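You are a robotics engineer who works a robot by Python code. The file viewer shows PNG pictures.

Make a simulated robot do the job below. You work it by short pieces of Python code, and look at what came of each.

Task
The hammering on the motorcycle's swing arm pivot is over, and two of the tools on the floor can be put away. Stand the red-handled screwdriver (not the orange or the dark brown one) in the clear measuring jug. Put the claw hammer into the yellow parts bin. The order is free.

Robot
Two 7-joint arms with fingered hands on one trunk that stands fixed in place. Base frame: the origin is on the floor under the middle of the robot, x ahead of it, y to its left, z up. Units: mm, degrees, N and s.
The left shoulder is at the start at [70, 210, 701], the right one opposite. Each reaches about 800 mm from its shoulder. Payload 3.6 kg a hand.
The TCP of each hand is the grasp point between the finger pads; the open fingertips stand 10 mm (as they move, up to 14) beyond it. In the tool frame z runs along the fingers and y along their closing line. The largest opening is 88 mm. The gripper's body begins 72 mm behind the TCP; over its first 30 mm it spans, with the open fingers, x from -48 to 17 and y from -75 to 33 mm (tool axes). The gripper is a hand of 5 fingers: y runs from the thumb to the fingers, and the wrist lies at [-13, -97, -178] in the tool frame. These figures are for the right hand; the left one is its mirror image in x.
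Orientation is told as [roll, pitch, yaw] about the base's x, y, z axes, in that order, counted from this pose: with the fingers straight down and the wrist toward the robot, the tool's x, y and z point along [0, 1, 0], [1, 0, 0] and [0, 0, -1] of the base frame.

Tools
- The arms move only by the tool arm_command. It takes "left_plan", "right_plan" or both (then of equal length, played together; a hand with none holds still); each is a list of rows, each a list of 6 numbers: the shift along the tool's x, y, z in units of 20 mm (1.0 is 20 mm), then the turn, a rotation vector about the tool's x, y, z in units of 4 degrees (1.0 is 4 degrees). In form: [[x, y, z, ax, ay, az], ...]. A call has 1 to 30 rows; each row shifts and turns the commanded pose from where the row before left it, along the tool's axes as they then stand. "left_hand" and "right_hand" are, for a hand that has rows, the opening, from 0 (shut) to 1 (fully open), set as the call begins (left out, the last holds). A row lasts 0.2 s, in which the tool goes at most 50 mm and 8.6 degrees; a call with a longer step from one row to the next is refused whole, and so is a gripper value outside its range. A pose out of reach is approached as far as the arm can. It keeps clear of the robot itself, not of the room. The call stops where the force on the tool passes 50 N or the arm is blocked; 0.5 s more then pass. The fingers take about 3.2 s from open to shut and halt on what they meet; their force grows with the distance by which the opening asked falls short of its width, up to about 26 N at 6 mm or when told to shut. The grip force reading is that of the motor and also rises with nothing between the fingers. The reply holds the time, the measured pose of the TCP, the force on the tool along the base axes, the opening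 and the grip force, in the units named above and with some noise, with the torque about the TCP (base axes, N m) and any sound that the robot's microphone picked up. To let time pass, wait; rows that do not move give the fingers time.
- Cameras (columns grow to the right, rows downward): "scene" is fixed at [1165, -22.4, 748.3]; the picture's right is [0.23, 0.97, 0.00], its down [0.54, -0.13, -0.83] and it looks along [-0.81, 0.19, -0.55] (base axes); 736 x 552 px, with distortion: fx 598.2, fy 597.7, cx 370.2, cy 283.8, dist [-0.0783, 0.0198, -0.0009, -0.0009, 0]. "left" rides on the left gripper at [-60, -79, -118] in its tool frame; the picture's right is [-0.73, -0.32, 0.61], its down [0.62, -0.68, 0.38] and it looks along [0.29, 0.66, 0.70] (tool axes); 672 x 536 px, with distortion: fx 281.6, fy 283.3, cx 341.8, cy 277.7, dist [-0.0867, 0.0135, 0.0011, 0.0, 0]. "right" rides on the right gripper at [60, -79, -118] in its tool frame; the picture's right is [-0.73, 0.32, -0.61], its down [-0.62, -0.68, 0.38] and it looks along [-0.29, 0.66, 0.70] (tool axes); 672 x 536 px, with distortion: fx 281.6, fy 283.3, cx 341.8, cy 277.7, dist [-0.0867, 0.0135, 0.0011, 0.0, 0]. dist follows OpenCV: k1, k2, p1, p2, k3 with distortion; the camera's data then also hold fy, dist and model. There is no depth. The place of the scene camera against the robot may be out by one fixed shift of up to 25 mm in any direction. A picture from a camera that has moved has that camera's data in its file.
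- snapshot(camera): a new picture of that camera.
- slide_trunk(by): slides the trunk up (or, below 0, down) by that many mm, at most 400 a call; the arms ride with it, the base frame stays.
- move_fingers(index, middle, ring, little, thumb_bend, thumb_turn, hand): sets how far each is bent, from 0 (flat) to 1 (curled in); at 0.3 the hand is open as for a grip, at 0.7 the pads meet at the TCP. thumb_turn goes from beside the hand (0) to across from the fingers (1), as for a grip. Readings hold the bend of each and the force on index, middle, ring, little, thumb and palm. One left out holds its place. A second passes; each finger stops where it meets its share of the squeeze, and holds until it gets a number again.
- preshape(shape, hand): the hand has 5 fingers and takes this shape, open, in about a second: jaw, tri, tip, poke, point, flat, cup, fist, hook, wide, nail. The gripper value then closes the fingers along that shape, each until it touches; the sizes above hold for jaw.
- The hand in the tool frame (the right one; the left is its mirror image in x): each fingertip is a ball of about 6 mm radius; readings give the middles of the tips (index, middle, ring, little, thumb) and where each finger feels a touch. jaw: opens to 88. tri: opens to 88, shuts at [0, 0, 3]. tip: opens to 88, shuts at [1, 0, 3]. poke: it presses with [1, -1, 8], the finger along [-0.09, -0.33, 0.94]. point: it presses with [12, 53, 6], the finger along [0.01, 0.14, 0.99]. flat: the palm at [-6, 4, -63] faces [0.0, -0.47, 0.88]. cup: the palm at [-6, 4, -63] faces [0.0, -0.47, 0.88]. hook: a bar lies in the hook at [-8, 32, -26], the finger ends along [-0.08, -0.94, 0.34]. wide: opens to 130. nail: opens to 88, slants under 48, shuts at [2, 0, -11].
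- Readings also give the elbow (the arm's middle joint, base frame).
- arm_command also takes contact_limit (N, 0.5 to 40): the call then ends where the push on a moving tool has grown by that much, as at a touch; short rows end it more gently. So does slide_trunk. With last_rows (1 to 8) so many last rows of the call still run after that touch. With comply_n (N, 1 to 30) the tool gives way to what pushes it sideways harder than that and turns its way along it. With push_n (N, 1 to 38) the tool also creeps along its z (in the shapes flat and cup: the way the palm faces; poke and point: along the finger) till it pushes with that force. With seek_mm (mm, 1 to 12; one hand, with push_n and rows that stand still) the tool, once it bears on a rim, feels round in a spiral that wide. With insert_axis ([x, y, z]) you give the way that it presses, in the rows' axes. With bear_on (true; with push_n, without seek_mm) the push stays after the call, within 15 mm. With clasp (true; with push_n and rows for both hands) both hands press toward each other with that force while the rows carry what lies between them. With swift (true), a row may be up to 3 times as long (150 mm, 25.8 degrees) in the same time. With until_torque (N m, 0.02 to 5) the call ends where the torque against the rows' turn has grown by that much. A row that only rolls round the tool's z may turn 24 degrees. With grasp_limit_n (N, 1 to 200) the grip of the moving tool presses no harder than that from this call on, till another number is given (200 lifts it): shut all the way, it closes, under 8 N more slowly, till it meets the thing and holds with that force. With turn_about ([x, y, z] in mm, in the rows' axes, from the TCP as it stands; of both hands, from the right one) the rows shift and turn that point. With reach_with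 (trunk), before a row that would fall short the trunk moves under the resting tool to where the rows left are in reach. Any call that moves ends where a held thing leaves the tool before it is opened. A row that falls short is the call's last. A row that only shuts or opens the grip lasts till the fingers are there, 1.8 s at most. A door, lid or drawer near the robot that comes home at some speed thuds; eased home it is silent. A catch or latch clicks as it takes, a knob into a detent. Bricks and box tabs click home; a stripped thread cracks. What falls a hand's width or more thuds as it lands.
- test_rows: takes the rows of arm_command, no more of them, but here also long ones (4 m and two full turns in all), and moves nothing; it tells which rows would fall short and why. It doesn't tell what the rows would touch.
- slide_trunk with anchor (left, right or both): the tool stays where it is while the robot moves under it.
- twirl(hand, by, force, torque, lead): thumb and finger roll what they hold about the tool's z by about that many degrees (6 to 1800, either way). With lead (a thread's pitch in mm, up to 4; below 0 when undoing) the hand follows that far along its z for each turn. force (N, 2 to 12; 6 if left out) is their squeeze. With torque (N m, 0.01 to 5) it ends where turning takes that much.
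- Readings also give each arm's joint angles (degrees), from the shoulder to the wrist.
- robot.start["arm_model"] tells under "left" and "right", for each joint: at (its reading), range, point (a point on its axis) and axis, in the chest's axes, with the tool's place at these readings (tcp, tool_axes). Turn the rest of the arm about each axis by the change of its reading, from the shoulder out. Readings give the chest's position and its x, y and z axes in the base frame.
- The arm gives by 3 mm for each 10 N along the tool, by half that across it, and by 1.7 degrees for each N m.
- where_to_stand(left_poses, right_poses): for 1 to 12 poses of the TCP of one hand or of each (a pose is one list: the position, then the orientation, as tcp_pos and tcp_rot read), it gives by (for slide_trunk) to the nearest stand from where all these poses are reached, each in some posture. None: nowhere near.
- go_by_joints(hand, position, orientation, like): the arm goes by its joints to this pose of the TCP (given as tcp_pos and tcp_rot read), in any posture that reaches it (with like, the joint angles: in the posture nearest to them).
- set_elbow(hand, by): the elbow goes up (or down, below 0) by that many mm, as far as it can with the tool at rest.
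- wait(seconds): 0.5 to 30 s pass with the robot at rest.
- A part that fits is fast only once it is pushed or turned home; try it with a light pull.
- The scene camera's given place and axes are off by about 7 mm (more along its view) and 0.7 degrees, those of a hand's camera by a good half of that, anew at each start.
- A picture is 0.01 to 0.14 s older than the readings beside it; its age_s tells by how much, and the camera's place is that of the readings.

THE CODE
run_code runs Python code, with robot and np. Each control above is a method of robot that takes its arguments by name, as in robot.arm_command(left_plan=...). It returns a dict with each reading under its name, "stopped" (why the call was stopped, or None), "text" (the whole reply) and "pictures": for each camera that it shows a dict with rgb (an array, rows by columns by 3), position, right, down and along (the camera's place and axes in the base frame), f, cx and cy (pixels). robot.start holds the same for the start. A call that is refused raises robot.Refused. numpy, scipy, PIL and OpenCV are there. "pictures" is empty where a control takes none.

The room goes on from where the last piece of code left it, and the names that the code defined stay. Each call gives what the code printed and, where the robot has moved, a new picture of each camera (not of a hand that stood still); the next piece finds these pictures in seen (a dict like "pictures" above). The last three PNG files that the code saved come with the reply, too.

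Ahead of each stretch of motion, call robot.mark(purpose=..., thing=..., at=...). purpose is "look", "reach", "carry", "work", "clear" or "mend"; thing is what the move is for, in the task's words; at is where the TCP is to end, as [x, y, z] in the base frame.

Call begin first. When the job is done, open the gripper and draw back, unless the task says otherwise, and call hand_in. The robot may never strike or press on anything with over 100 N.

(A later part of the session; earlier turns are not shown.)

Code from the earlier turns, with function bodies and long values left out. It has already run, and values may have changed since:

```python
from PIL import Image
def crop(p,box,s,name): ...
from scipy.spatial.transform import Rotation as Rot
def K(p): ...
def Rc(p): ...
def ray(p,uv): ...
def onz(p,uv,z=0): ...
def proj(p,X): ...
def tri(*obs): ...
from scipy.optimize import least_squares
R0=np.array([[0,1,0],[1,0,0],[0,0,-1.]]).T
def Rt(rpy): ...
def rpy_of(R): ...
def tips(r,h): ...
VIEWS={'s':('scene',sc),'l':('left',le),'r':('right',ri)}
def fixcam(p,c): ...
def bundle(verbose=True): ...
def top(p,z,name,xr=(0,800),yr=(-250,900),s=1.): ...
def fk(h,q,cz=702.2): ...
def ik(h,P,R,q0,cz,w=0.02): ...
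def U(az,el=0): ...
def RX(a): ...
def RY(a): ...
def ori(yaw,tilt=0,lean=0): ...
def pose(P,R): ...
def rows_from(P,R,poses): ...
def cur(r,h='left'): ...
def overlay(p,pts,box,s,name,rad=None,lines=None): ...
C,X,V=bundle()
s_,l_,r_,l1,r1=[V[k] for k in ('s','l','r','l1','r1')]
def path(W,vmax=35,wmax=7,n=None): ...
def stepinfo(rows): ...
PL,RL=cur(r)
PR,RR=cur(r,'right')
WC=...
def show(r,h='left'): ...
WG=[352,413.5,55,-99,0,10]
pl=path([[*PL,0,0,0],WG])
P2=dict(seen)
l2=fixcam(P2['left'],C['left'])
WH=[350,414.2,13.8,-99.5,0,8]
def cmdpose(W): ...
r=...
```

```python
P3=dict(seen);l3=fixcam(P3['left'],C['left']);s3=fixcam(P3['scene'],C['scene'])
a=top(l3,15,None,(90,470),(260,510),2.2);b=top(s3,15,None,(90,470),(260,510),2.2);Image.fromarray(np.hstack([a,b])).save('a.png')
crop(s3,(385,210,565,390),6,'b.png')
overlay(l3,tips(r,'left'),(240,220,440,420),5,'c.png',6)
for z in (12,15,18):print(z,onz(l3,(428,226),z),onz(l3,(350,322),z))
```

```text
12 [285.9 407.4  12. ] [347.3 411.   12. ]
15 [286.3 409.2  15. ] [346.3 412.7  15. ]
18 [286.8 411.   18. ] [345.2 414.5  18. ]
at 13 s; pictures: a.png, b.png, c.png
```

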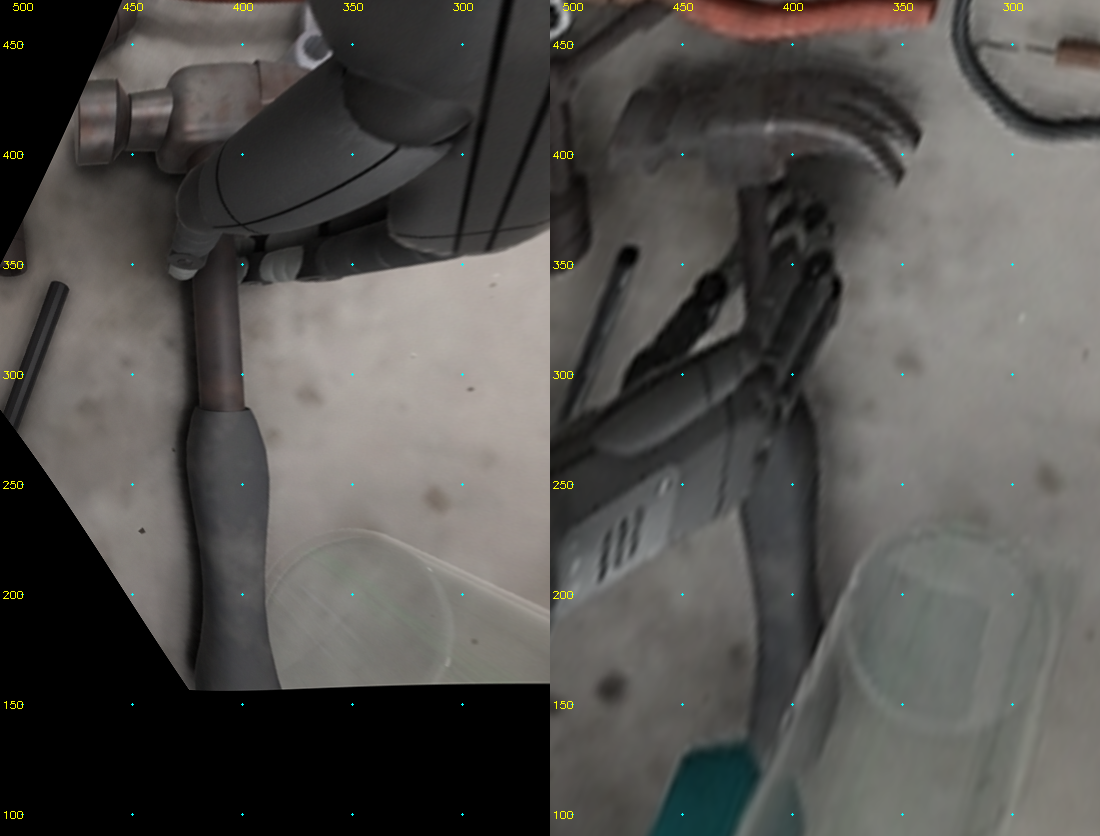

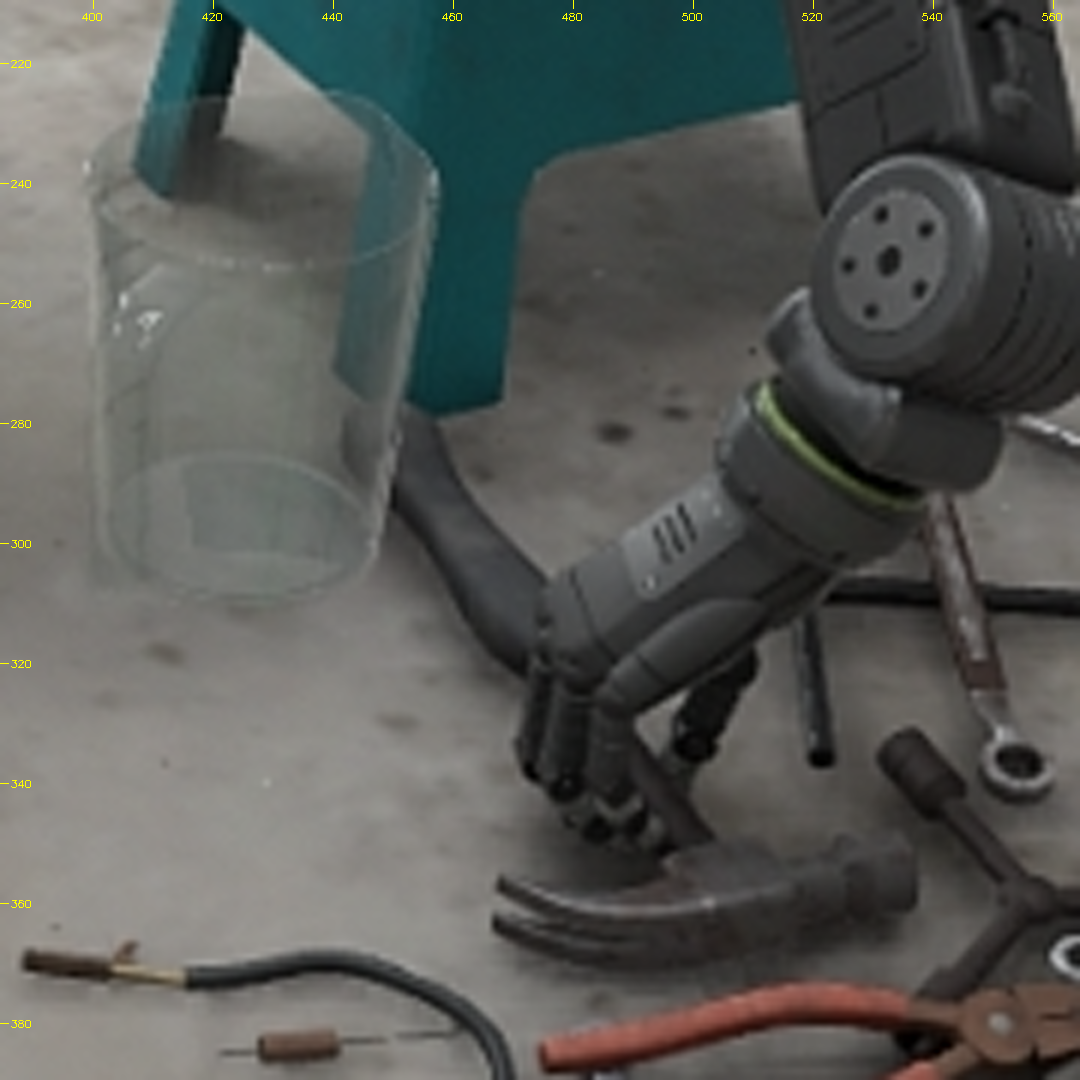

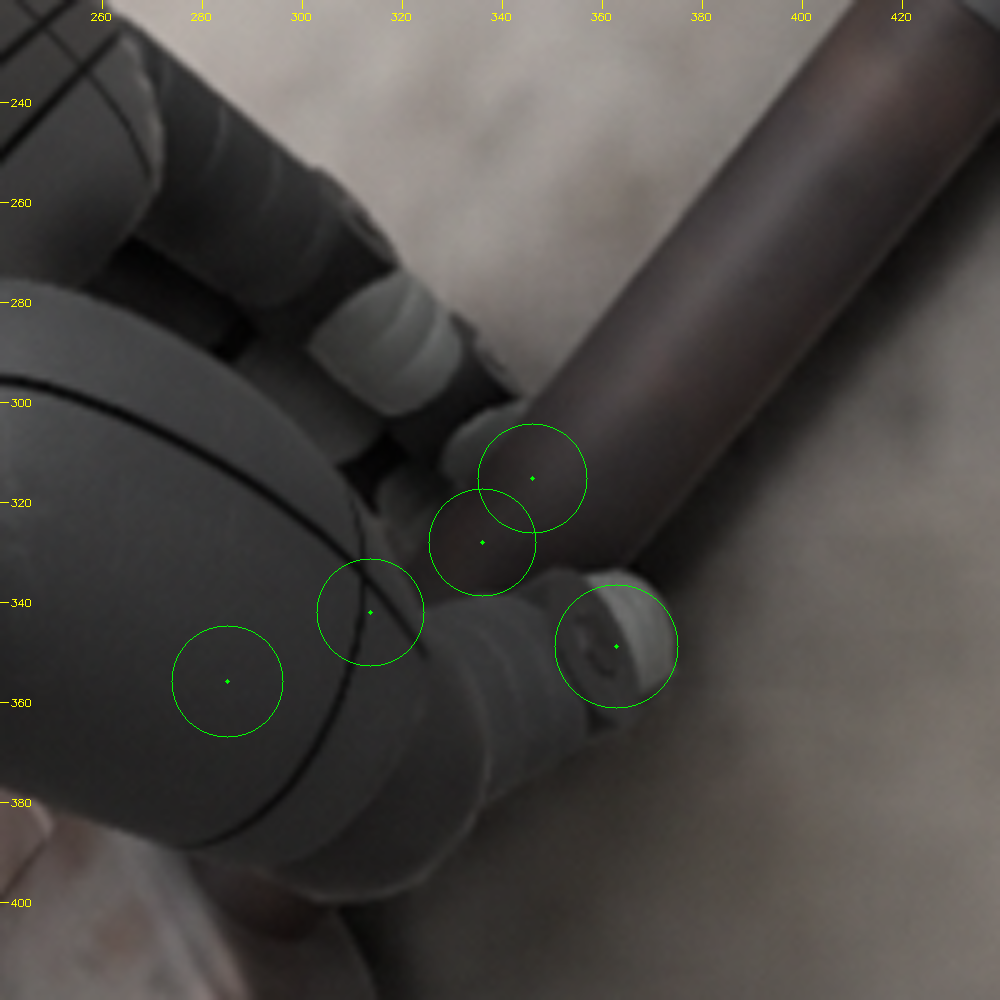

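```python
W1=[356,420,55,-104,0,8]
robot.mark(purpose="carry",thing="claw hammer",at=[485,-50,42])
r=robot.arm_command(left_plan=rows_from(*cmdpose(WH),path([WH,[352,418,26,-102.5,0,8],W1],vmax=8,n=8)))
show(r)
```

```text
stopped: None
t: 15.3
left_tcp_pos: [356.4, 420.5, 55.5]
left_tcp_rot: [0.2, 8.2, -104.0]
left_force: [-0.3, 0.4, -6.2]
left_ft_torque: [0.01, -0.01, 0.02]
left_gripper_width: 9.3
left_gripper_force: 26.2
left_shape: jaw
left_bend: [0.66, 0.66, 0.65, 0.71, 0.66, 1.0]
left_finger forces: [11.3, 7.1, 3.6, 0.4, 19.1, 0.1]
left_fingertips: [[-7.6, 10.4, 2.5], [8.9, 10.9, 3.3], [24.4, 12.7, -0.2], [36.2, 7.1, -11.2], [0.6, -7.9, 1.1]]
left_touch: [[-7.4, 9.7, -1.1], [8.7, 7.7, 0.8], [22.6, 7.6, 0.7], [34.7, 3.9, -6.6], [0.5, -5.5, -2.1]]
left_joint angles: [26.7, 74.5, -56.2, 85.5, 108.2, -66.8, -108.6]
left_elbow: [133.9, 499.1, 393.8]
left joints allow a turn about the tool's z of: [120.0, -60.0]
chest position: [0.8, -0.1, 479.7]
at 15 s; pictures: scene, left
```

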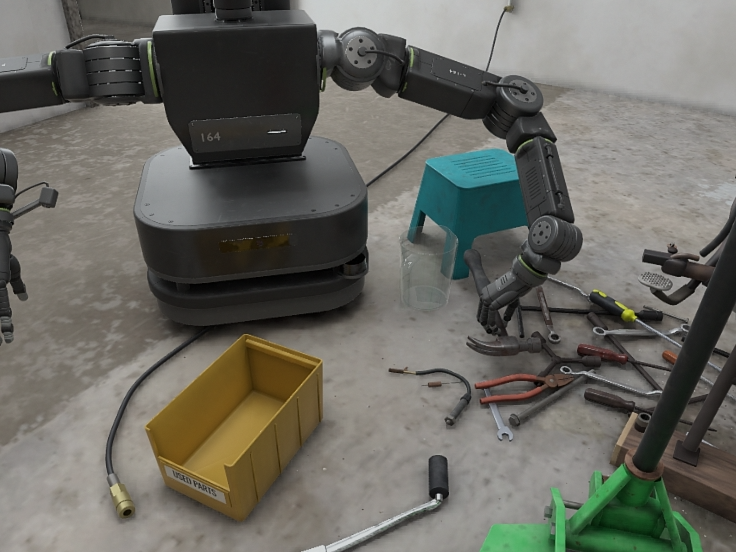

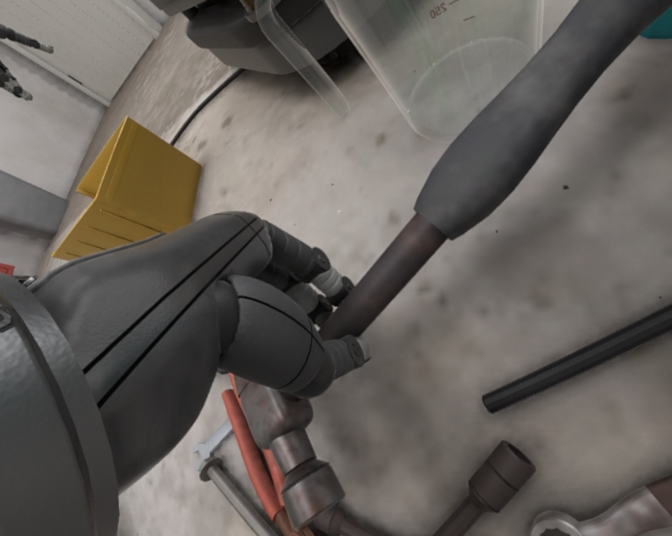

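```python
P4=dict(seen);l4=fixcam(P4['left'],C['left']);s4=fixcam(P4['scene'],C['scene']);r4=r
crop(s4,(445,235,565,375),8,'a.png');crop(l4,(220,330,400,536),5,'b.png');crop(s_,(445,260,565,400),8,'c.png')
```

```text
at 15 s; pictures: a.png, b.png, c.png
```

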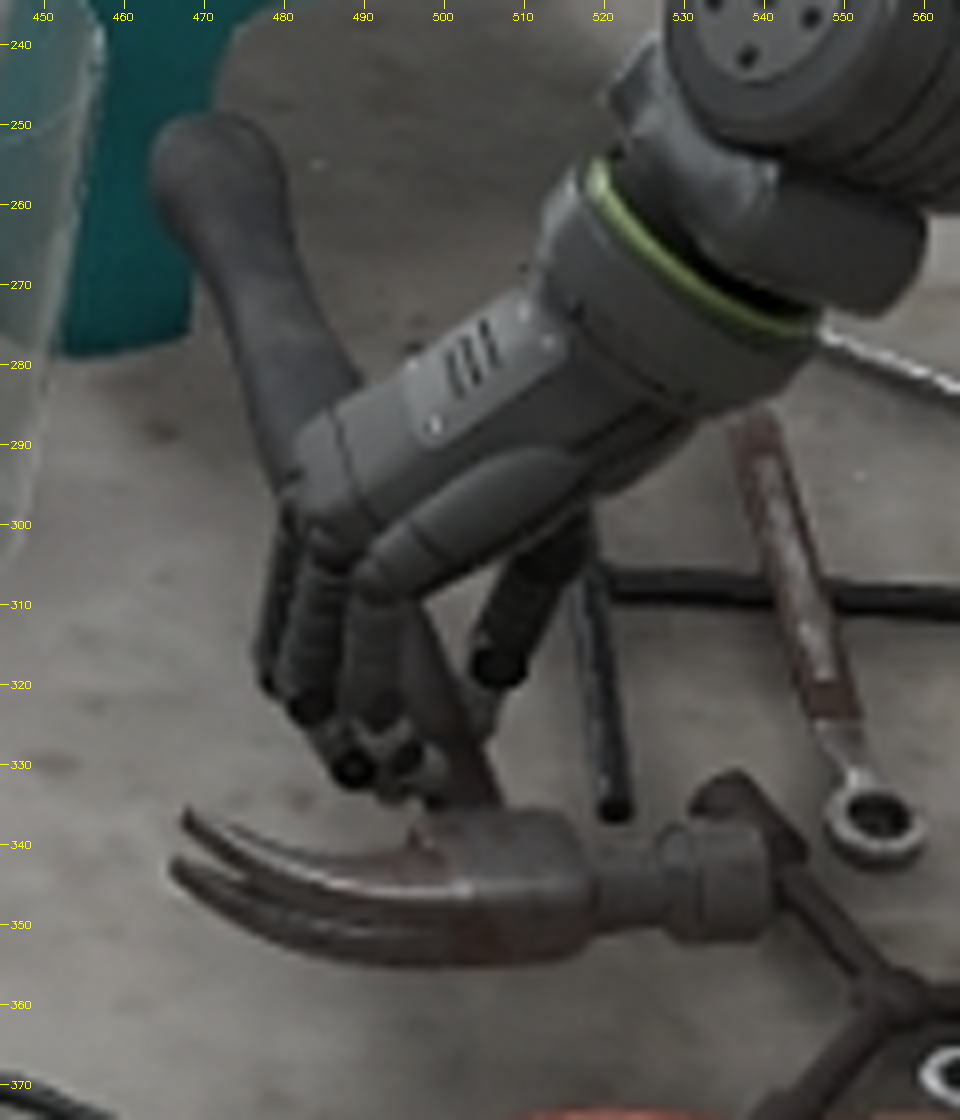

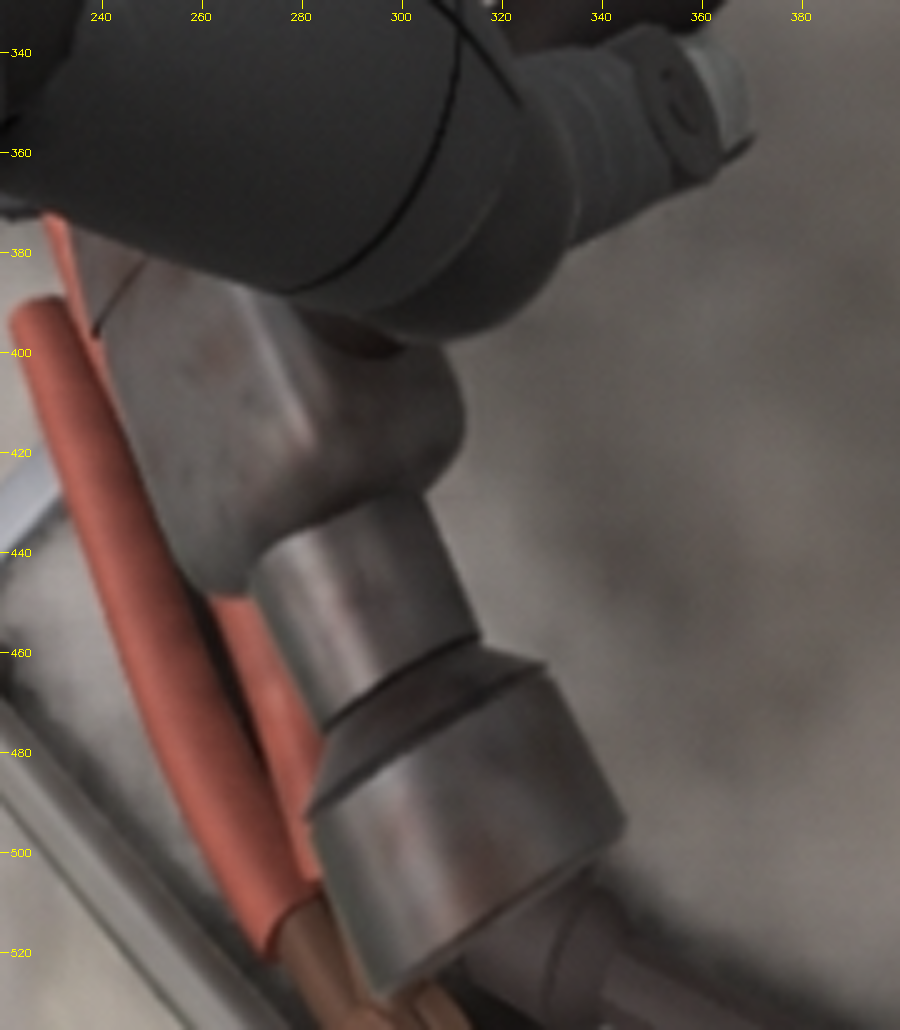

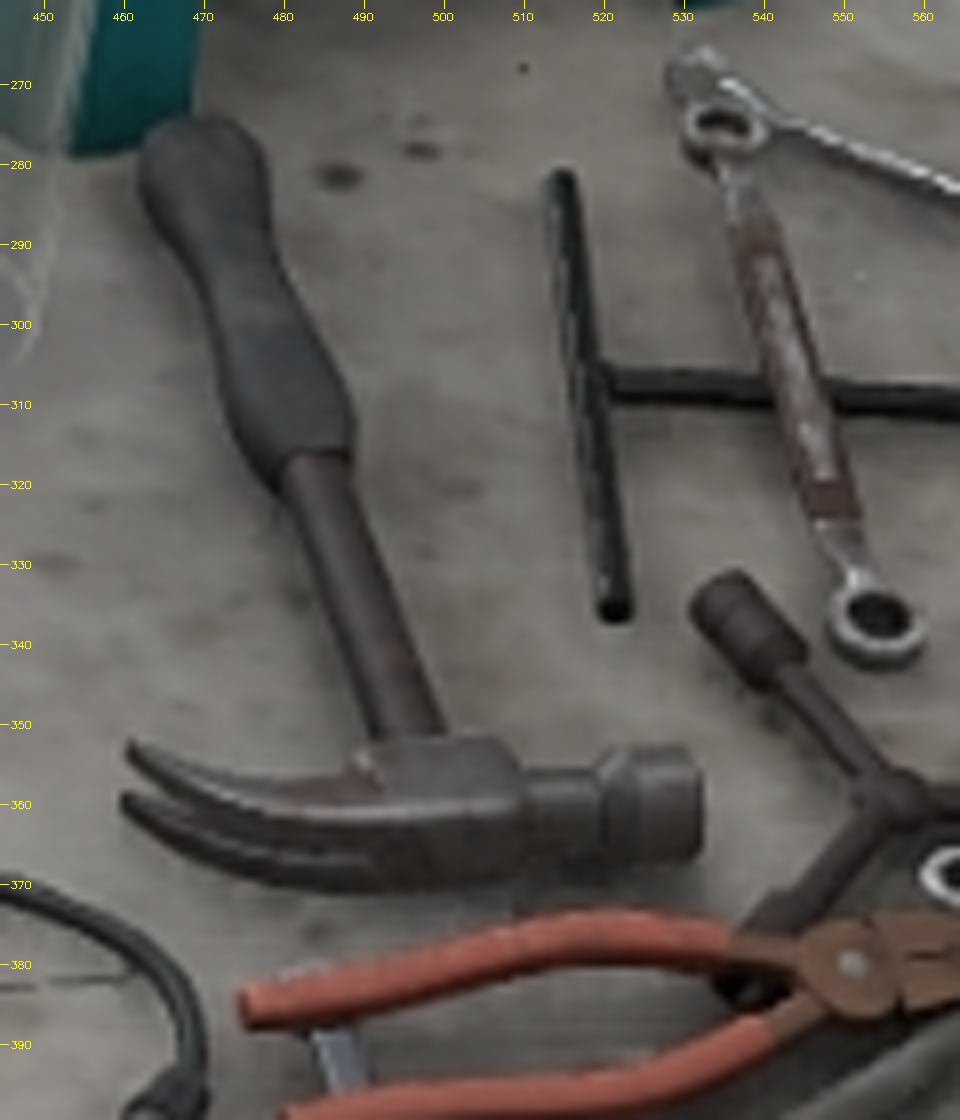

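```python
F0={'face':tri((s_,(531.7,360)),(l_,(440,359)),(l2,(349,478)))[0],
'claw1':tri((s_,(460.5,352.8)),(l1,(488,278.5)))[0],'claw2':tri((s_,(459.6,359)),(l1,(491.5,285.5)))[0],
'gs':tri((s_,(484,318.5)),(l2,(476,272)),(l1,(473.5,440)))[0],'butt':onz(s_,(469.7,281),13),'sh':np.array([388,407.8,14.5])}
print(F0)
u=F0['gs']-F0['sh'];u/=np.linalg.norm(u);O=F0['sh']+u*np.dot(F0['face']-F0['sh'],u);n=O-F0['face'];n/=np.linalg.norm(n);RH0=np.c_[u,n,np.cross(u,n)]
HM={k:RH0.T@(v-O) for k,v in F0.items()};print(O,HM)
def fit_h(obs,lines,O0,R00):
    def f(x):
        R=Rot.from_rotvec(x[3:]).as_matrix()@R00;o=O0+x[:3];e=[]
        for p,k,uv in obs:e+=list(proj(p,o+R@HM[k])[0]-uv)
        for p,uv in lines:
            a,b=proj(p,[o+R[:,0]*70,o+R[:,0]*130]);d=(b-a)/np.linalg.norm(b-a);e.append(d[0]*(uv[1]-a[1])-d[1]*(uv[0]-a[0]))
        return e
    s=least_squares(f,np.zeros(6));print('res',s.fun);return O0+s.x[:3],Rot.from_rotvec(s.x[3:]).as_matrix()@R00
Oh,Rh=fit_h([(s4,'face',(540.7,344.7)),(s4,'claw1',(467.4,336.3)),(s4,'claw2',(465.9,342.5)),(s4,'butt',(471.7,255.7)),(l4,'face',(320,511.5)),(l4,'gs',(430.5,223.5))],[(l4,(361,308))],O+[0,0,43],RH0)
Pt,Rtt=cur(r4);Oh_t=Rtt.T@(Oh-Pt);Rh_t=Rtt.T@Rh
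print(Oh,Rot.from_matrix(Rh).as_euler('ZYX',degrees=True),Oh_t,Rot.from_matrix(Rh_t).as_euler('ZYX',degrees=True))
# bin frame
A_,B_,C_,D_=[X['bin'+k] for k in 'ABCD'];bu=(C_+D_-A_-B_);bu[2]=0;bu/=np.linalg.norm(bu);bn=np.cross([0,0,1],bu);BO=(A_+B_+C_+D_)/4;BO[2]=0;RB=np.c_[bu,bn,[0,0,1]]
tob=lambda p:(np.array(p)-BO)@RB
print(BO,np.degrees(np.arctan2(bu[1],bu[0])),tob([A_,B_,C_,D_]))
print('rim sides',tob([onz(s_,(195,378.5),125),onz(s_,(278,412),125),onz(r_,(240,390.5),125),onz(r_,(280,485),125),onz(s_,(285,346.5),125),onz(r_,(191,475),125)]))
print('floor',tob([onz(r1,(378.5,440.5),3),onz(r1,(280,522),3),onz(s_,(253,389),3),onz(s_,(220,424),3)]))
print('ledge',tob(tri((s_,(246,340.5)),(r_,(212.5,523)))[0]),'lip',tob([[639.4,-84.1,68.1],[560.6,-179.3,69.6]]))
top(r_,125,'a.png',(350,680),(-210,100),3)
```

```text
{'face': array([423.7, 461.2,  14.7]), 'claw1': array([381.1, 339.1,  20. ]), 'claw2': array([380.7, 339.3,   4.7]), 'gs': array([284.4, 424.6,  15. ]), 'butt': array([143.1, 447.2,  13. ]), 'sh': array([388. , 407.8,  14.5])}
[414.3 403.5  14.4] {'face': array([  0. , -58.4,  -0. ]), 'claw1': array([22.5, 68.9,  6. ]), 'claw2': array([22.9, 68.9, -9.4]), 'gs': array([131.6,  -0. ,  -0. ]), 'butt': array([274.7,   0.4,  -2.6]), 'sh': array([26.7, -0. , -0. ])}
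res [-2.8  0.5 -0.4  0.4 -0.3  0.1 -0.2 -0.3  0.5  1.1  0.8  0.7  1.7]
[422.2 408.6  54.9] [173.   -6.6   2.1] [66.7 -4.3  1.4] [ 174.     7.7 -169.7]
[511.7 -57.6   0. ] -38.564046425491746 [[-114.5   72.5  124.4]
 [-115.4  -72.5  125.6]
 [ 115.2  -71.9  125. ]
 [ 114.8   71.9  122.8]]
rim sides [[   6.9  -74.7  125. ]
 [   9.8   74.7  125. ]
 [ -23.8   74.8  125. ]
 [ -11.8  -74.3  125. ]
 [-117.1    5.1  125. ]
 [-116.6    0.7  125. ]]
floor [[ 113.6  -71.4    3. ]
 [ -62.5  -70.8    3. ]
 [-115.2  -71.4    3. ]
 [ -21.8  -71.6    3. ]]
ledge [-109.   -66.6  118. ] lip [[116.4  58.9  68.1]
 [114.1 -64.7  69.6]]
at 15 s; pictures: a.png
```

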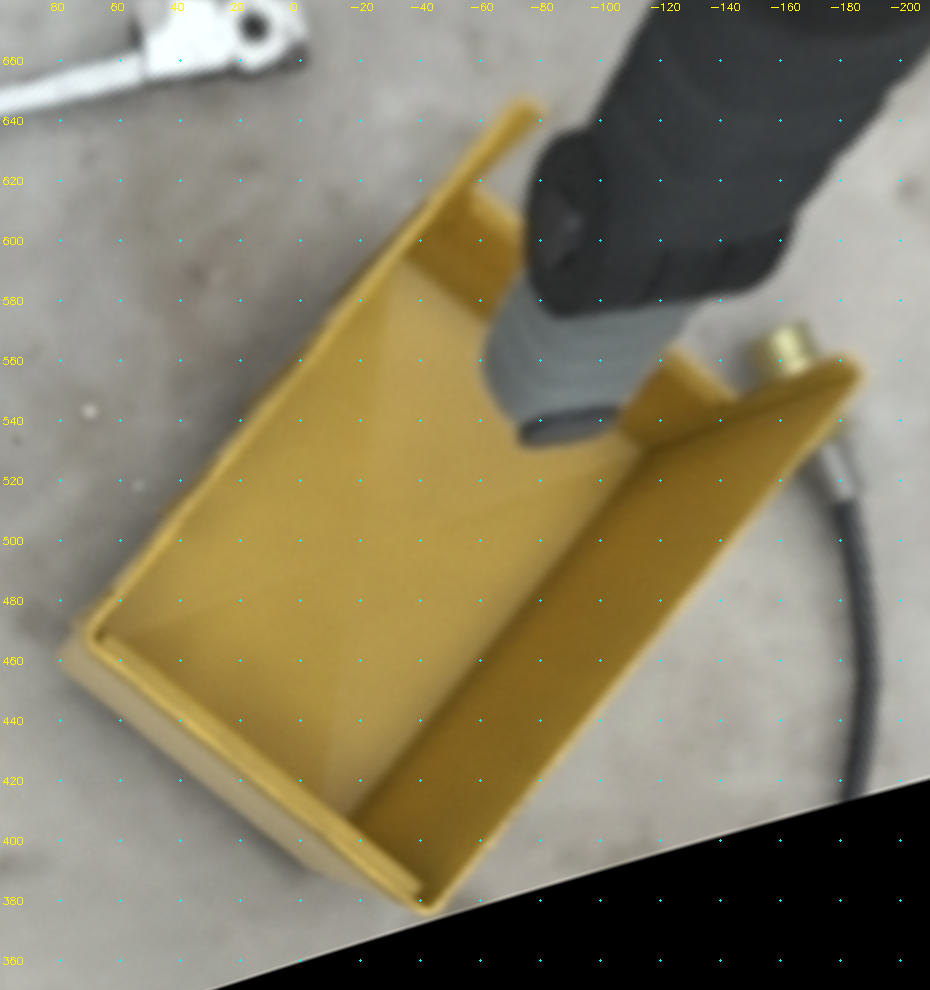

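```python
def ytl(R):
    a=Rot.from_matrix(R0.T@R).as_euler('ZYX',degrees=True);return [-a[0],a[1],a[2]]
assert np.allclose(ytl(ori(-104,-7,8)),[-104,-7,8])
def hand_for(ob,dyaw,pitch,roll):
    Rh=RB@Rot.from_euler('ZYX',[dyaw,-pitch,roll],degrees=True).as_matrix();o=BO+RB@np.array(ob,float)
    R=Rh@Rh_t.T;return [*(o-R@Oh_t),*ytl(R)]
for roll in (-4,0,4):print(roll,np.array(hand_for([-86,-3,20],-5,17,roll)))
WA=hand_for([-76,-3,172],-5,17,0);WF=hand_for([-86,-3,20],-5,17,0)
WC=[W1,[368,412,130,-102,-5,8],[410,360,190,-82,-9,9],[475,170,210,-20,-11,10],WA]
pl=path(WC,vmax=32,wmax=6.5,n=30)
rl=rows_from(*cmdpose(W1),pl);print(stepinfo(rl),robot.test_rows(left_plan=rl)['text'])
print(robot.test_rows(left_plan=rows_from(*cmdpose(W1),pl[1::2]+path([WA,WF])))['text'])
for p,R in pl[::2]:print(p,'butt',p+R@(Oh_t+Rh_t@[298,0,0]),'head',p+R@Oh_t)
```

```text
-4 [486.9 -54.7  33.1  38.6 -10.9  12.8]
0 [487.3 -54.4  32.8  39.  -10.4   8.9]
4 [487.6 -54.1  32.5  39.5  -9.9   5.1]
(30, np.float64(28.9), np.float64(7.0)) every row is in reach
left fingertips at the last pose, as now bent (base frame): [[508.0, -59.0, 181.0], [499.0, -47.0, 178.0], [490.0, -35.0, 178.0], [479.0, -26.0, 187.0], [489.0, -65.0, 184.0]]
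every row is in reach
left fingertips at the last pose, as now bent (base frame): [[501.0, -53.0, 29.0], [491.0, -40.0, 26.0], [482.0, -28.0, 26.0], [471.0, -19.0, 35.0], [481.0, -58.0, 32.0]]
[356.5 419.9  64.1] butt [128.9 443.8 101. ] head [422.3 408.1  62.6]
[362.1 416.4 106.1] butt [136.2 436.4 153.9] head [427.9 405.6 101.3]
[377.7 402.6 151.8] butt [153.7 404.4 211.4] head [443.8 397.1 143.6]
[404.5 369.1 186.2] butt [188.5 319.4 254.1] head [469.7 378.8 175.4]
[421.9 336.8 195.2] butt [221.5 244.4 265.9] head [483.7 359.4 183.5]
[437.  303.8 201. ] butt [259.5 173.6 273.7] head [492.9 338.2 188.7]
[450.3 269.4 205.3] butt [302.8 106.8 279.6] head [498.2 314.3 192.5]
[461.5 233.6 208.2] butt [349.7  45.1 283.5] head [499.4 287.1 195. ]
[470.4 196.3 209.7] butt [398.6 -10.6 285.6] head [496.9 256.2 196.4]
[476.9 157.3 209.9] butt [447.6 -59.7 285.9] head [491.  221.2 196.5]
[482.5 116.1 208.2] butt [ 496.8 -102.4  284.2] head [483.7 181.6 194.8]
[487.6  72.9 204.5] butt [ 544.7 -138.5  280.5] head [475.8 137.4 191.2]
[491.7  27.8 199.1] butt [ 589.3 -168.3  274.8] head [467.4  88.7 185.9]
[494.3 -19.1 192. ] butt [ 628.7 -192.4  267.2] head [458.4  35.8 179. ]
[495.  -53.6 186. ] butt [ 652.6 -206.4  260.6] head [451.8  -4.3 173.2]
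at 15 s; pictures: scene
```

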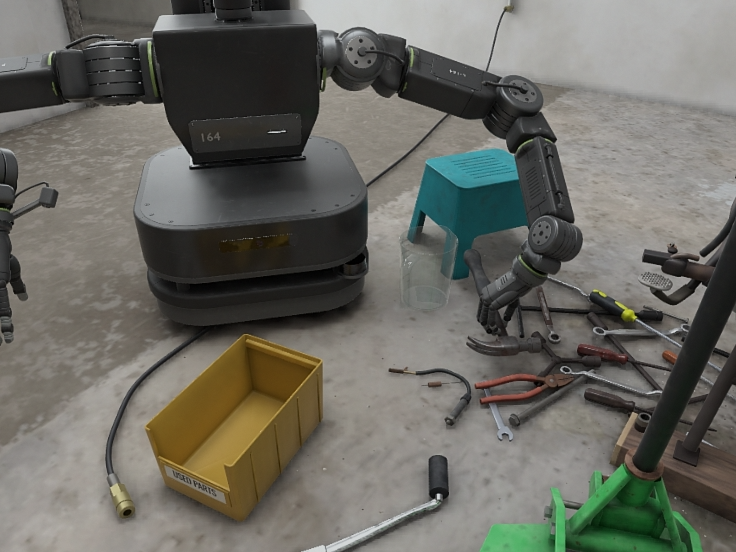

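```python
WA=hand_for([-76,-3,165],-5,17,-2)
WC=[W1,[374,414,130,-103,-5,8],[438,360,185,-84,-9,9],[515,170,200,-22,-11,10],WA]
pl=path(WC,vmax=32,wmax=6.5,n=30);rl=rows_from(*cmdpose(W1),pl)
t=robot.test_rows(left_plan=rl)['text'];print(stepinfo(rl),t)
if t.startswith('every row'):
    robot.mark(purpose="carry",thing="claw hammer",at=[float(v) for v in WA[:3]])
    r=robot.arm_command(left_plan=rl);show(r)
```

```text
(30, np.float64(32.9), np.float64(6.9)) every row is in reach
left fingertips at the last pose, as now bent (base frame): [[508.0, -59.0, 173.0], [498.0, -47.0, 170.0], [490.0, -34.0, 170.0], [479.0, -25.0, 180.0], [489.0, -65.0, 177.0]]
stopped: None
t: 22.0
left_tcp_pos: [495.6, -60.3, 177.3]
left_tcp_rot: [-10.9, 10.7, 36.8]
left_force: [0.3, 0.7, -6.4]
left_ft_torque: [-0.05, 0.0, -0.04]
left_gripper_width: 5.1
left_gripper_force: 25.7
left_shape: jaw
left_bend: [0.71, 0.71, 0.7, 0.72, 0.68, 1.0]
left_finger forces: [13.7, 4.1, 3.7, 1.7, 19.4, 0.1]
left_fingertips: [[-5.4, 5.7, 0.7], [9.2, 3.4, 0.8], [23.1, 6.0, -0.4], [33.3, 4.0, -11.0], [-1.4, -5.3, 0.5]]
left_touch: [[-8.6, 12.2, -12.9], [9.7, 4.0, -2.2], [22.3, 3.2, -1.3], [33.0, 0.8, -9.1], [-0.6, -6.0, -9.2]]
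left_joint angles: [87.8, 5.8, -108.8, 92.8, 59.2, -80.7, 136.2]
left_elbow: [375.8, 216.2, 463.1]
left joints allow a turn about the tool's z of: [190.0, -70.0]
chest position: [0.9, -0.0, 481.8]
at 22 s; pictures: scene, left
```

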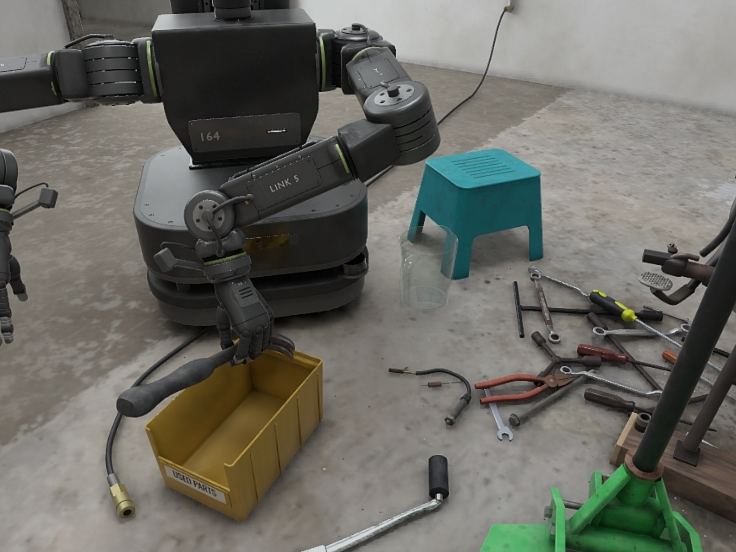

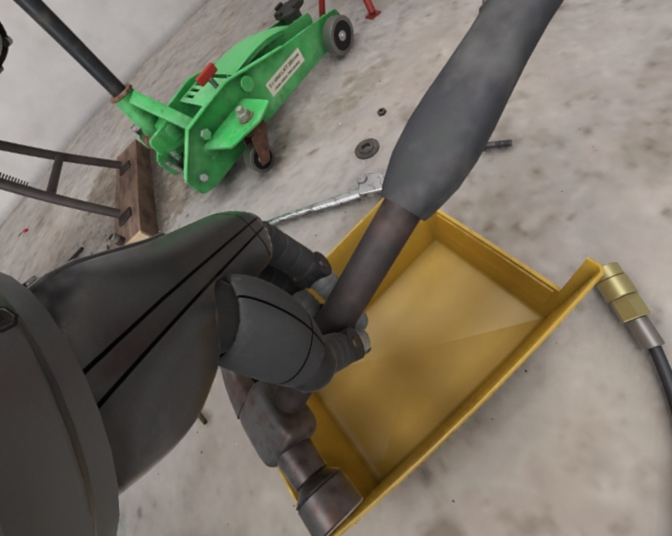

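```python
P5=dict(seen);r5=r;l5=fixcam(P5['left'],C['left']);s5=fixcam(P5['scene'],C['scene'])
q=robot.snapshot(camera='right');rr5=fixcam(q['pictures']['right'],C['right'])
crop(s5,(105,300,335,440),5.5,'a.png')
overlay(l5,[X[k] for k in ('washer','nut','binC','binB','hole')]+list(tips(r,'left')),(200,60,640,536),2.5,'b.png')
crop(rr5,(0,0,220,240),4,'c.png')
```

```text
at 22 s; pictures: a.png, b.png, c.png
```

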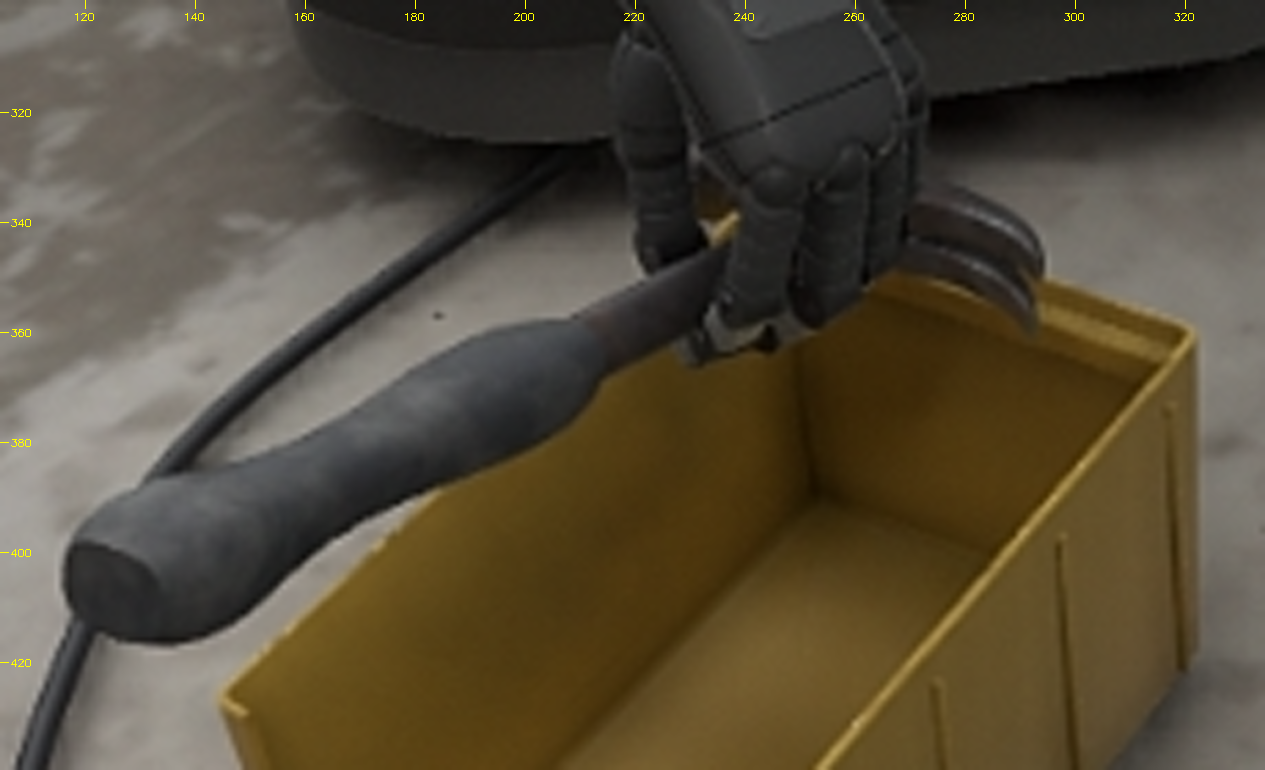

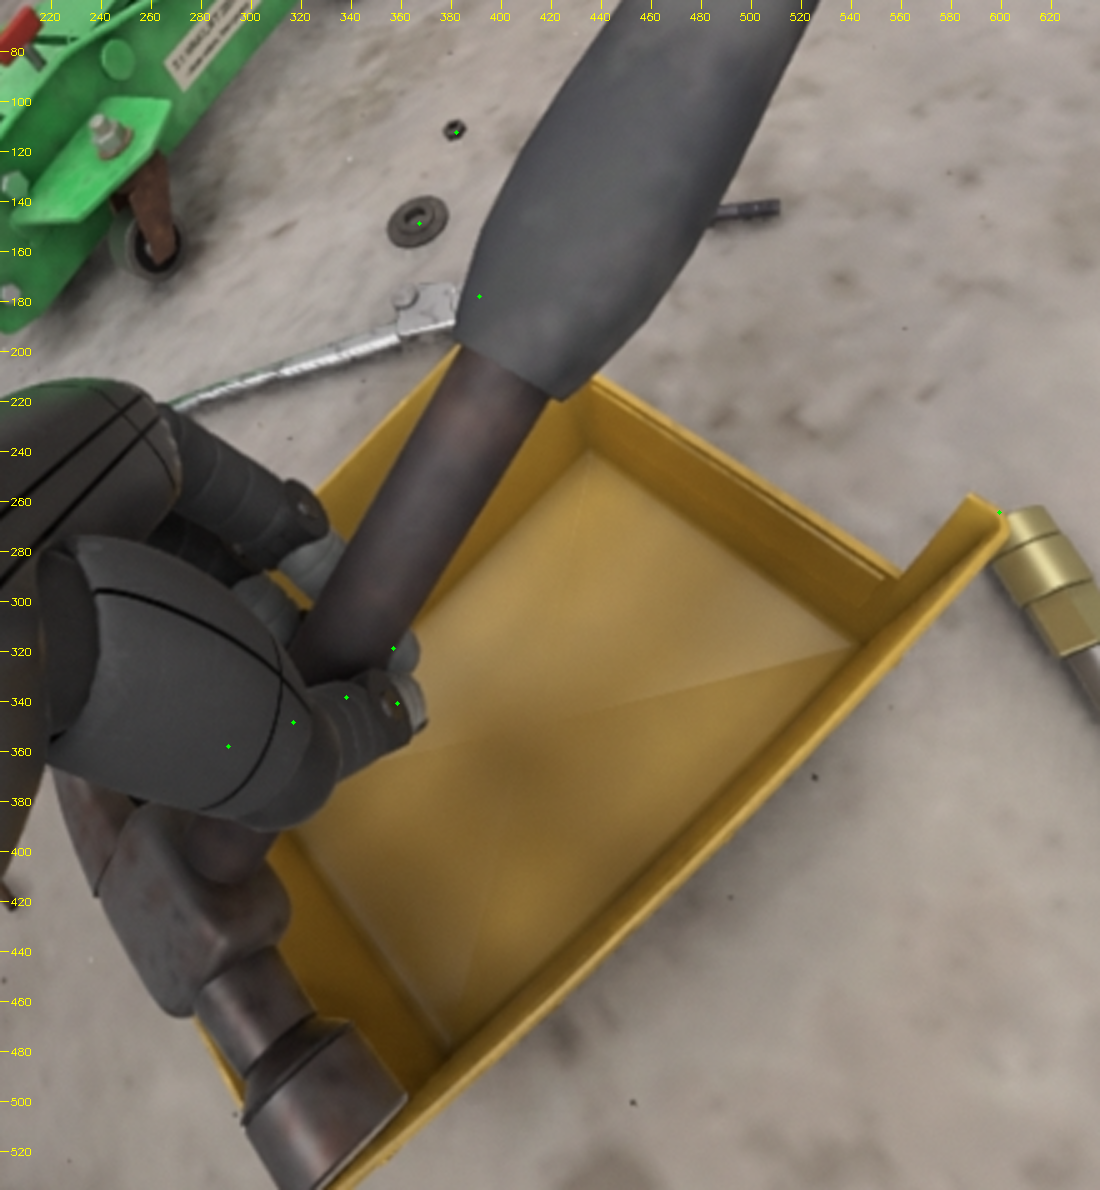

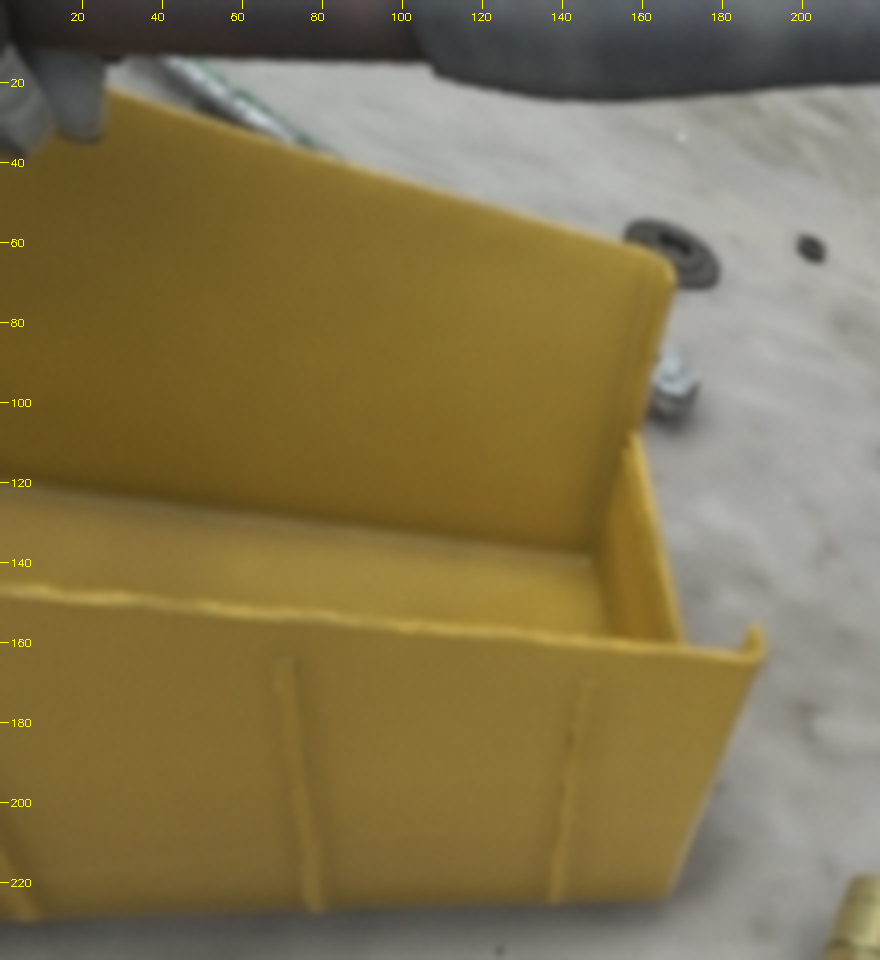

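```python
Pt,Rtt=cur(r5)
Oh,Rh=fit_h([(s5,'claw2',(292.5,361.5)),(s5,'claw1',(294,352.5)),(s5,'gs',(211,362.5)),(l5,'face',(341,519.5)),(l5,'gs',(403,207.5)),(rr5,'gs',(106,1))],[(l5,(343.5,305)),(s5,(124.5,405))],Pt+Rtt@Oh_t,Rtt@Rh_t)
Oh_t=Rtt.T@(Oh-Pt);Rh_t=Rtt.T@Rh
print('head in bin',tob(Oh),Rot.from_matrix(RB.T@Rh).as_euler('ZYX',degrees=True),'in tool',Oh_t,Rot.from_matrix(Rh_t).as_euler('ZYX',degrees=True))
for k in HM:print(k,tob(Oh+Rh@HM[k]))
print('commanded',np.array(WA),'measured',Pt,np.array(ytl(Rtt)))
for dy,roll in ((-3,0),(-3,-4),(-5,-4)):
    W=hand_for([-86,-3,20],dy,17,roll);p,R=cmdpose(W);print(np.array(W),tob(p+np.array([[0,-75,-72],[0,-96,-110],[48,-60,-100],[-60,-79,-118],[0,-35,0],[23,20,3],[0,50,-40]])@R.T).tolist().__repr__()[:0],'\n',tob(p+np.array([[0,-75,-72],[0,-96,-110],[48,-60,-100],[-60,-79,-118],[0,-35,0],[23,20,3],[0,50,-40]])@R.T))
    print(robot.test_rows(left_plan=rows_from(Pt,Rtt,path([[*Pt,*ytl(Rtt)],hand_for([-78,-3,140],dy,17,roll),W])))['text'])
print(robot.test_rows(left_plan=[[0]*6])['text'],tips(r5,'left'))
```

```text
res [-0.5  0.3 -0.5 -0.5 -2.8  1.9 -0.5 -0.5  0.1 -0.8 -2.5 -1.  -1.3  0.7]
head in bin [-77.1 -10.3 163.7] [  3.5 -20.7  -2.1] in tool [ 66.4 -12.2   3.6] [ 166.9   13.1 -168.3]
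face [-74.3 -68.6 165.8]
claw1 [-61.5  59.8 174.9]
claw2 [-55.8  59.6 160.7]
gs [ 45.7  -2.8 210.3]
butt [180.2   5.8 258.5]
sh [-52.3  -8.8 173.2]
commanded [494.9 -60.8 177.9  38.8 -10.7  10.8] measured [495.6 -60.3 177.3] [ 38.8 -10.7  10.9]
[488.9 -54.8  29.1  32.9  -6.6  10. ]  
 [[-48.2 -67.1 112.4]
 [-57.2 -79.  153.2]
 [-89.9 -32.4 131.7]
 [  4.5 -80.6 165. ]
 [-31.2 -44.4  35.1]
 [-34.5  13.3  20. ]
 [ -5.1  42.4  59.6]]
every row is in reach
left fingertips at the last pose, as now bent (base frame): [[496.0, -56.0, 28.0], [486.0, -45.0, 26.0], [481.0, -31.0, 25.0], [475.0, -21.0, 36.0], [486.0, -58.0, 29.0]]
[488.3 -55.2  29.4  32.2  -7.6  13.7]  
 [[-49.2 -61.6 116.4]
 [-58.2 -70.5 157.9]
 [-90.1 -24.8 133.4]
 [  3.5 -72.6 169.6]
 [-32.  -44.4  37.6]
 [-34.1  12.2  18.8]
 [ -4.   43.3  56.2]]
every row is in reach
left fingertips at the last pose, as now bent (base frame): [[495.0, -57.0, 28.0], [486.0, -45.0, 26.0], [481.0, -32.0, 25.0], [475.0, -21.0, 35.0], [485.0, -58.0, 30.0]]
[486.6 -56.8  29.4  30.2  -7.6  13.7]  
 [[-51.2 -62.8 116.4]
 [-60.6 -71.4 157.9]
 [-90.8 -24.7 133.4]
 [  1.1 -75.7 169.6]
 [-33.5 -46.3  37.6]
 [-33.6  10.3  18.8]
 [ -2.4  40.4  56.2]]
every row is in reach
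left fingertips at the last pose, as now bent (base frame): [[494.0, -59.0, 28.0], [485.0, -47.0, 26.0], [480.0, -33.0, 24.0], [475.0, -22.0, 35.0], [483.0, -60.0, 29.0]]
every row is in reach
left fingertips at the last pose, as now bent (base frame): [[503.0, -62.0, 176.0], [492.0, -51.0, 174.0], [486.0, -39.0, 172.0], [478.0, -28.0, 182.0], [492.0, -64.0, 177.0]] [[503.4 -61.3 176.6]
 [492.6 -51.5 174.2]
 [486.1 -39.  172.3]
 [478.6 -29.6 181. ]
 [492.3 -64.6 178.1]]
at 22 s; pictures: scene
```

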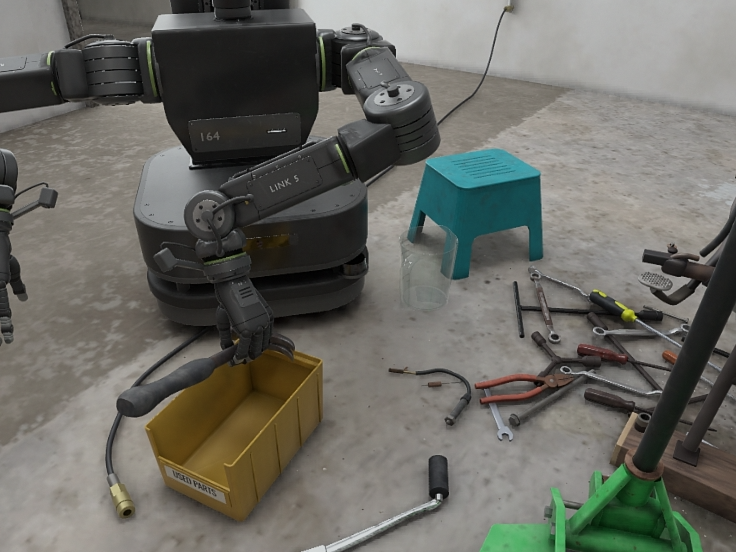

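```python
WB=hand_for([-84,-3,48],-3,17,-3)
robot.mark(purpose="carry",thing="claw hammer",at=[float(v) for v in hand_for([-86,-3,20],-3,17,-3)[:3]])
pl=path([WA,hand_for([-77,-3,152],-1,19,-3),hand_for([-77,-3,105],-3,17,-3),WB],vmax=13,wmax=2)
rl=rows_from(*cmdpose(WA),pl);print(stepinfo(rl))
r=robot.arm_command(left_plan=rl);show(r);print(np.array(WB))
```

```text
(15, np.float64(12.7), np.float64(1.6))
stopped: None
t: 25.6
left_tcp_pos: [489.9, -55.7, 56.2]
left_tcp_rot: [-7.5, 12.5, 30.9]
left_force: [0.2, 1.0, -6.8]
left_ft_torque: [-0.05, 0.05, 0.0]
left_gripper_width: 2.4
left_gripper_force: 26.1
left_shape: jaw
left_bend: [0.7, 0.72, 0.71, 0.71, 0.71, 1.0]
left_finger forces: [14.0, 0.1, 1.2, 2.4, 21.2, 0.0]
left_fingertips: [[-1.9, 7.2, 2.2], [9.7, 1.2, 0.7], [23.6, 1.8, -0.8], [35.8, 5.1, -11.5], [0.1, -2.4, 1.3]]
left_touch: [[-2.9, 13.5, -13.4], -, [22.5, 1.2, -5.5], [35.3, 2.2, -10.7], [0.5, -3.2, -9.2]]
left_joint angles: [76.3, 1.7, -117.2, 79.2, 52.9, -68.0, 129.5]
left_elbow: [366.2, 192.7, 396.9]
left joints allow a turn about the tool's z of: [160.0, -60.0]
chest position: [0.5, 0.0, 481.2]
[490.  -56.4  57.3  32.4  -7.4  12.8]
at 26 s; pictures: scene, left
```

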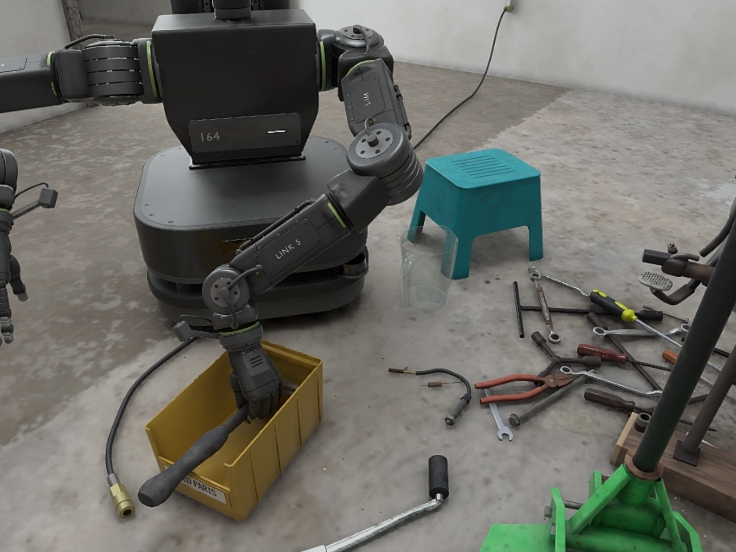

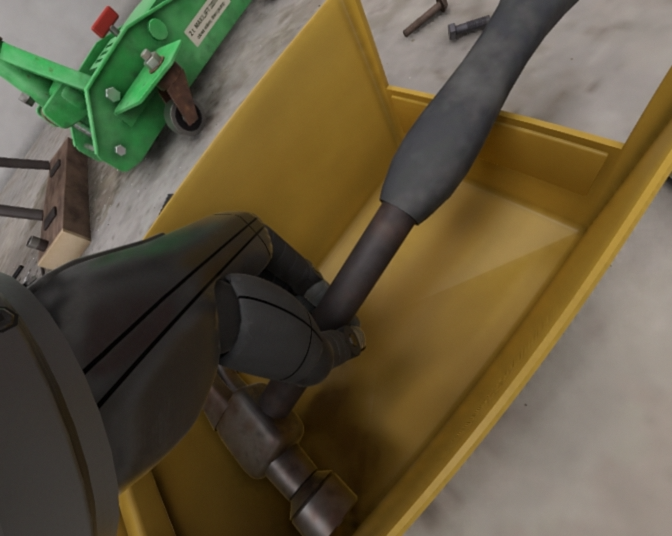

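```python
P6=dict(seen);r6=r;l6=fixcam(P6['left'],C['left']);s6=fixcam(P6['scene'],C['scene'])
q=robot.snapshot(camera='right');rr6=fixcam(q['pictures']['right'],C['right'])
crop(s6,(125,330,335,530),5,'a.png');crop(l6,(190,140,470,536),2.5,'b.png');crop(rr6,(0,0,340,240),3,'c.png')
```

```text
at 26 s; pictures: a.png, b.png, c.png
```

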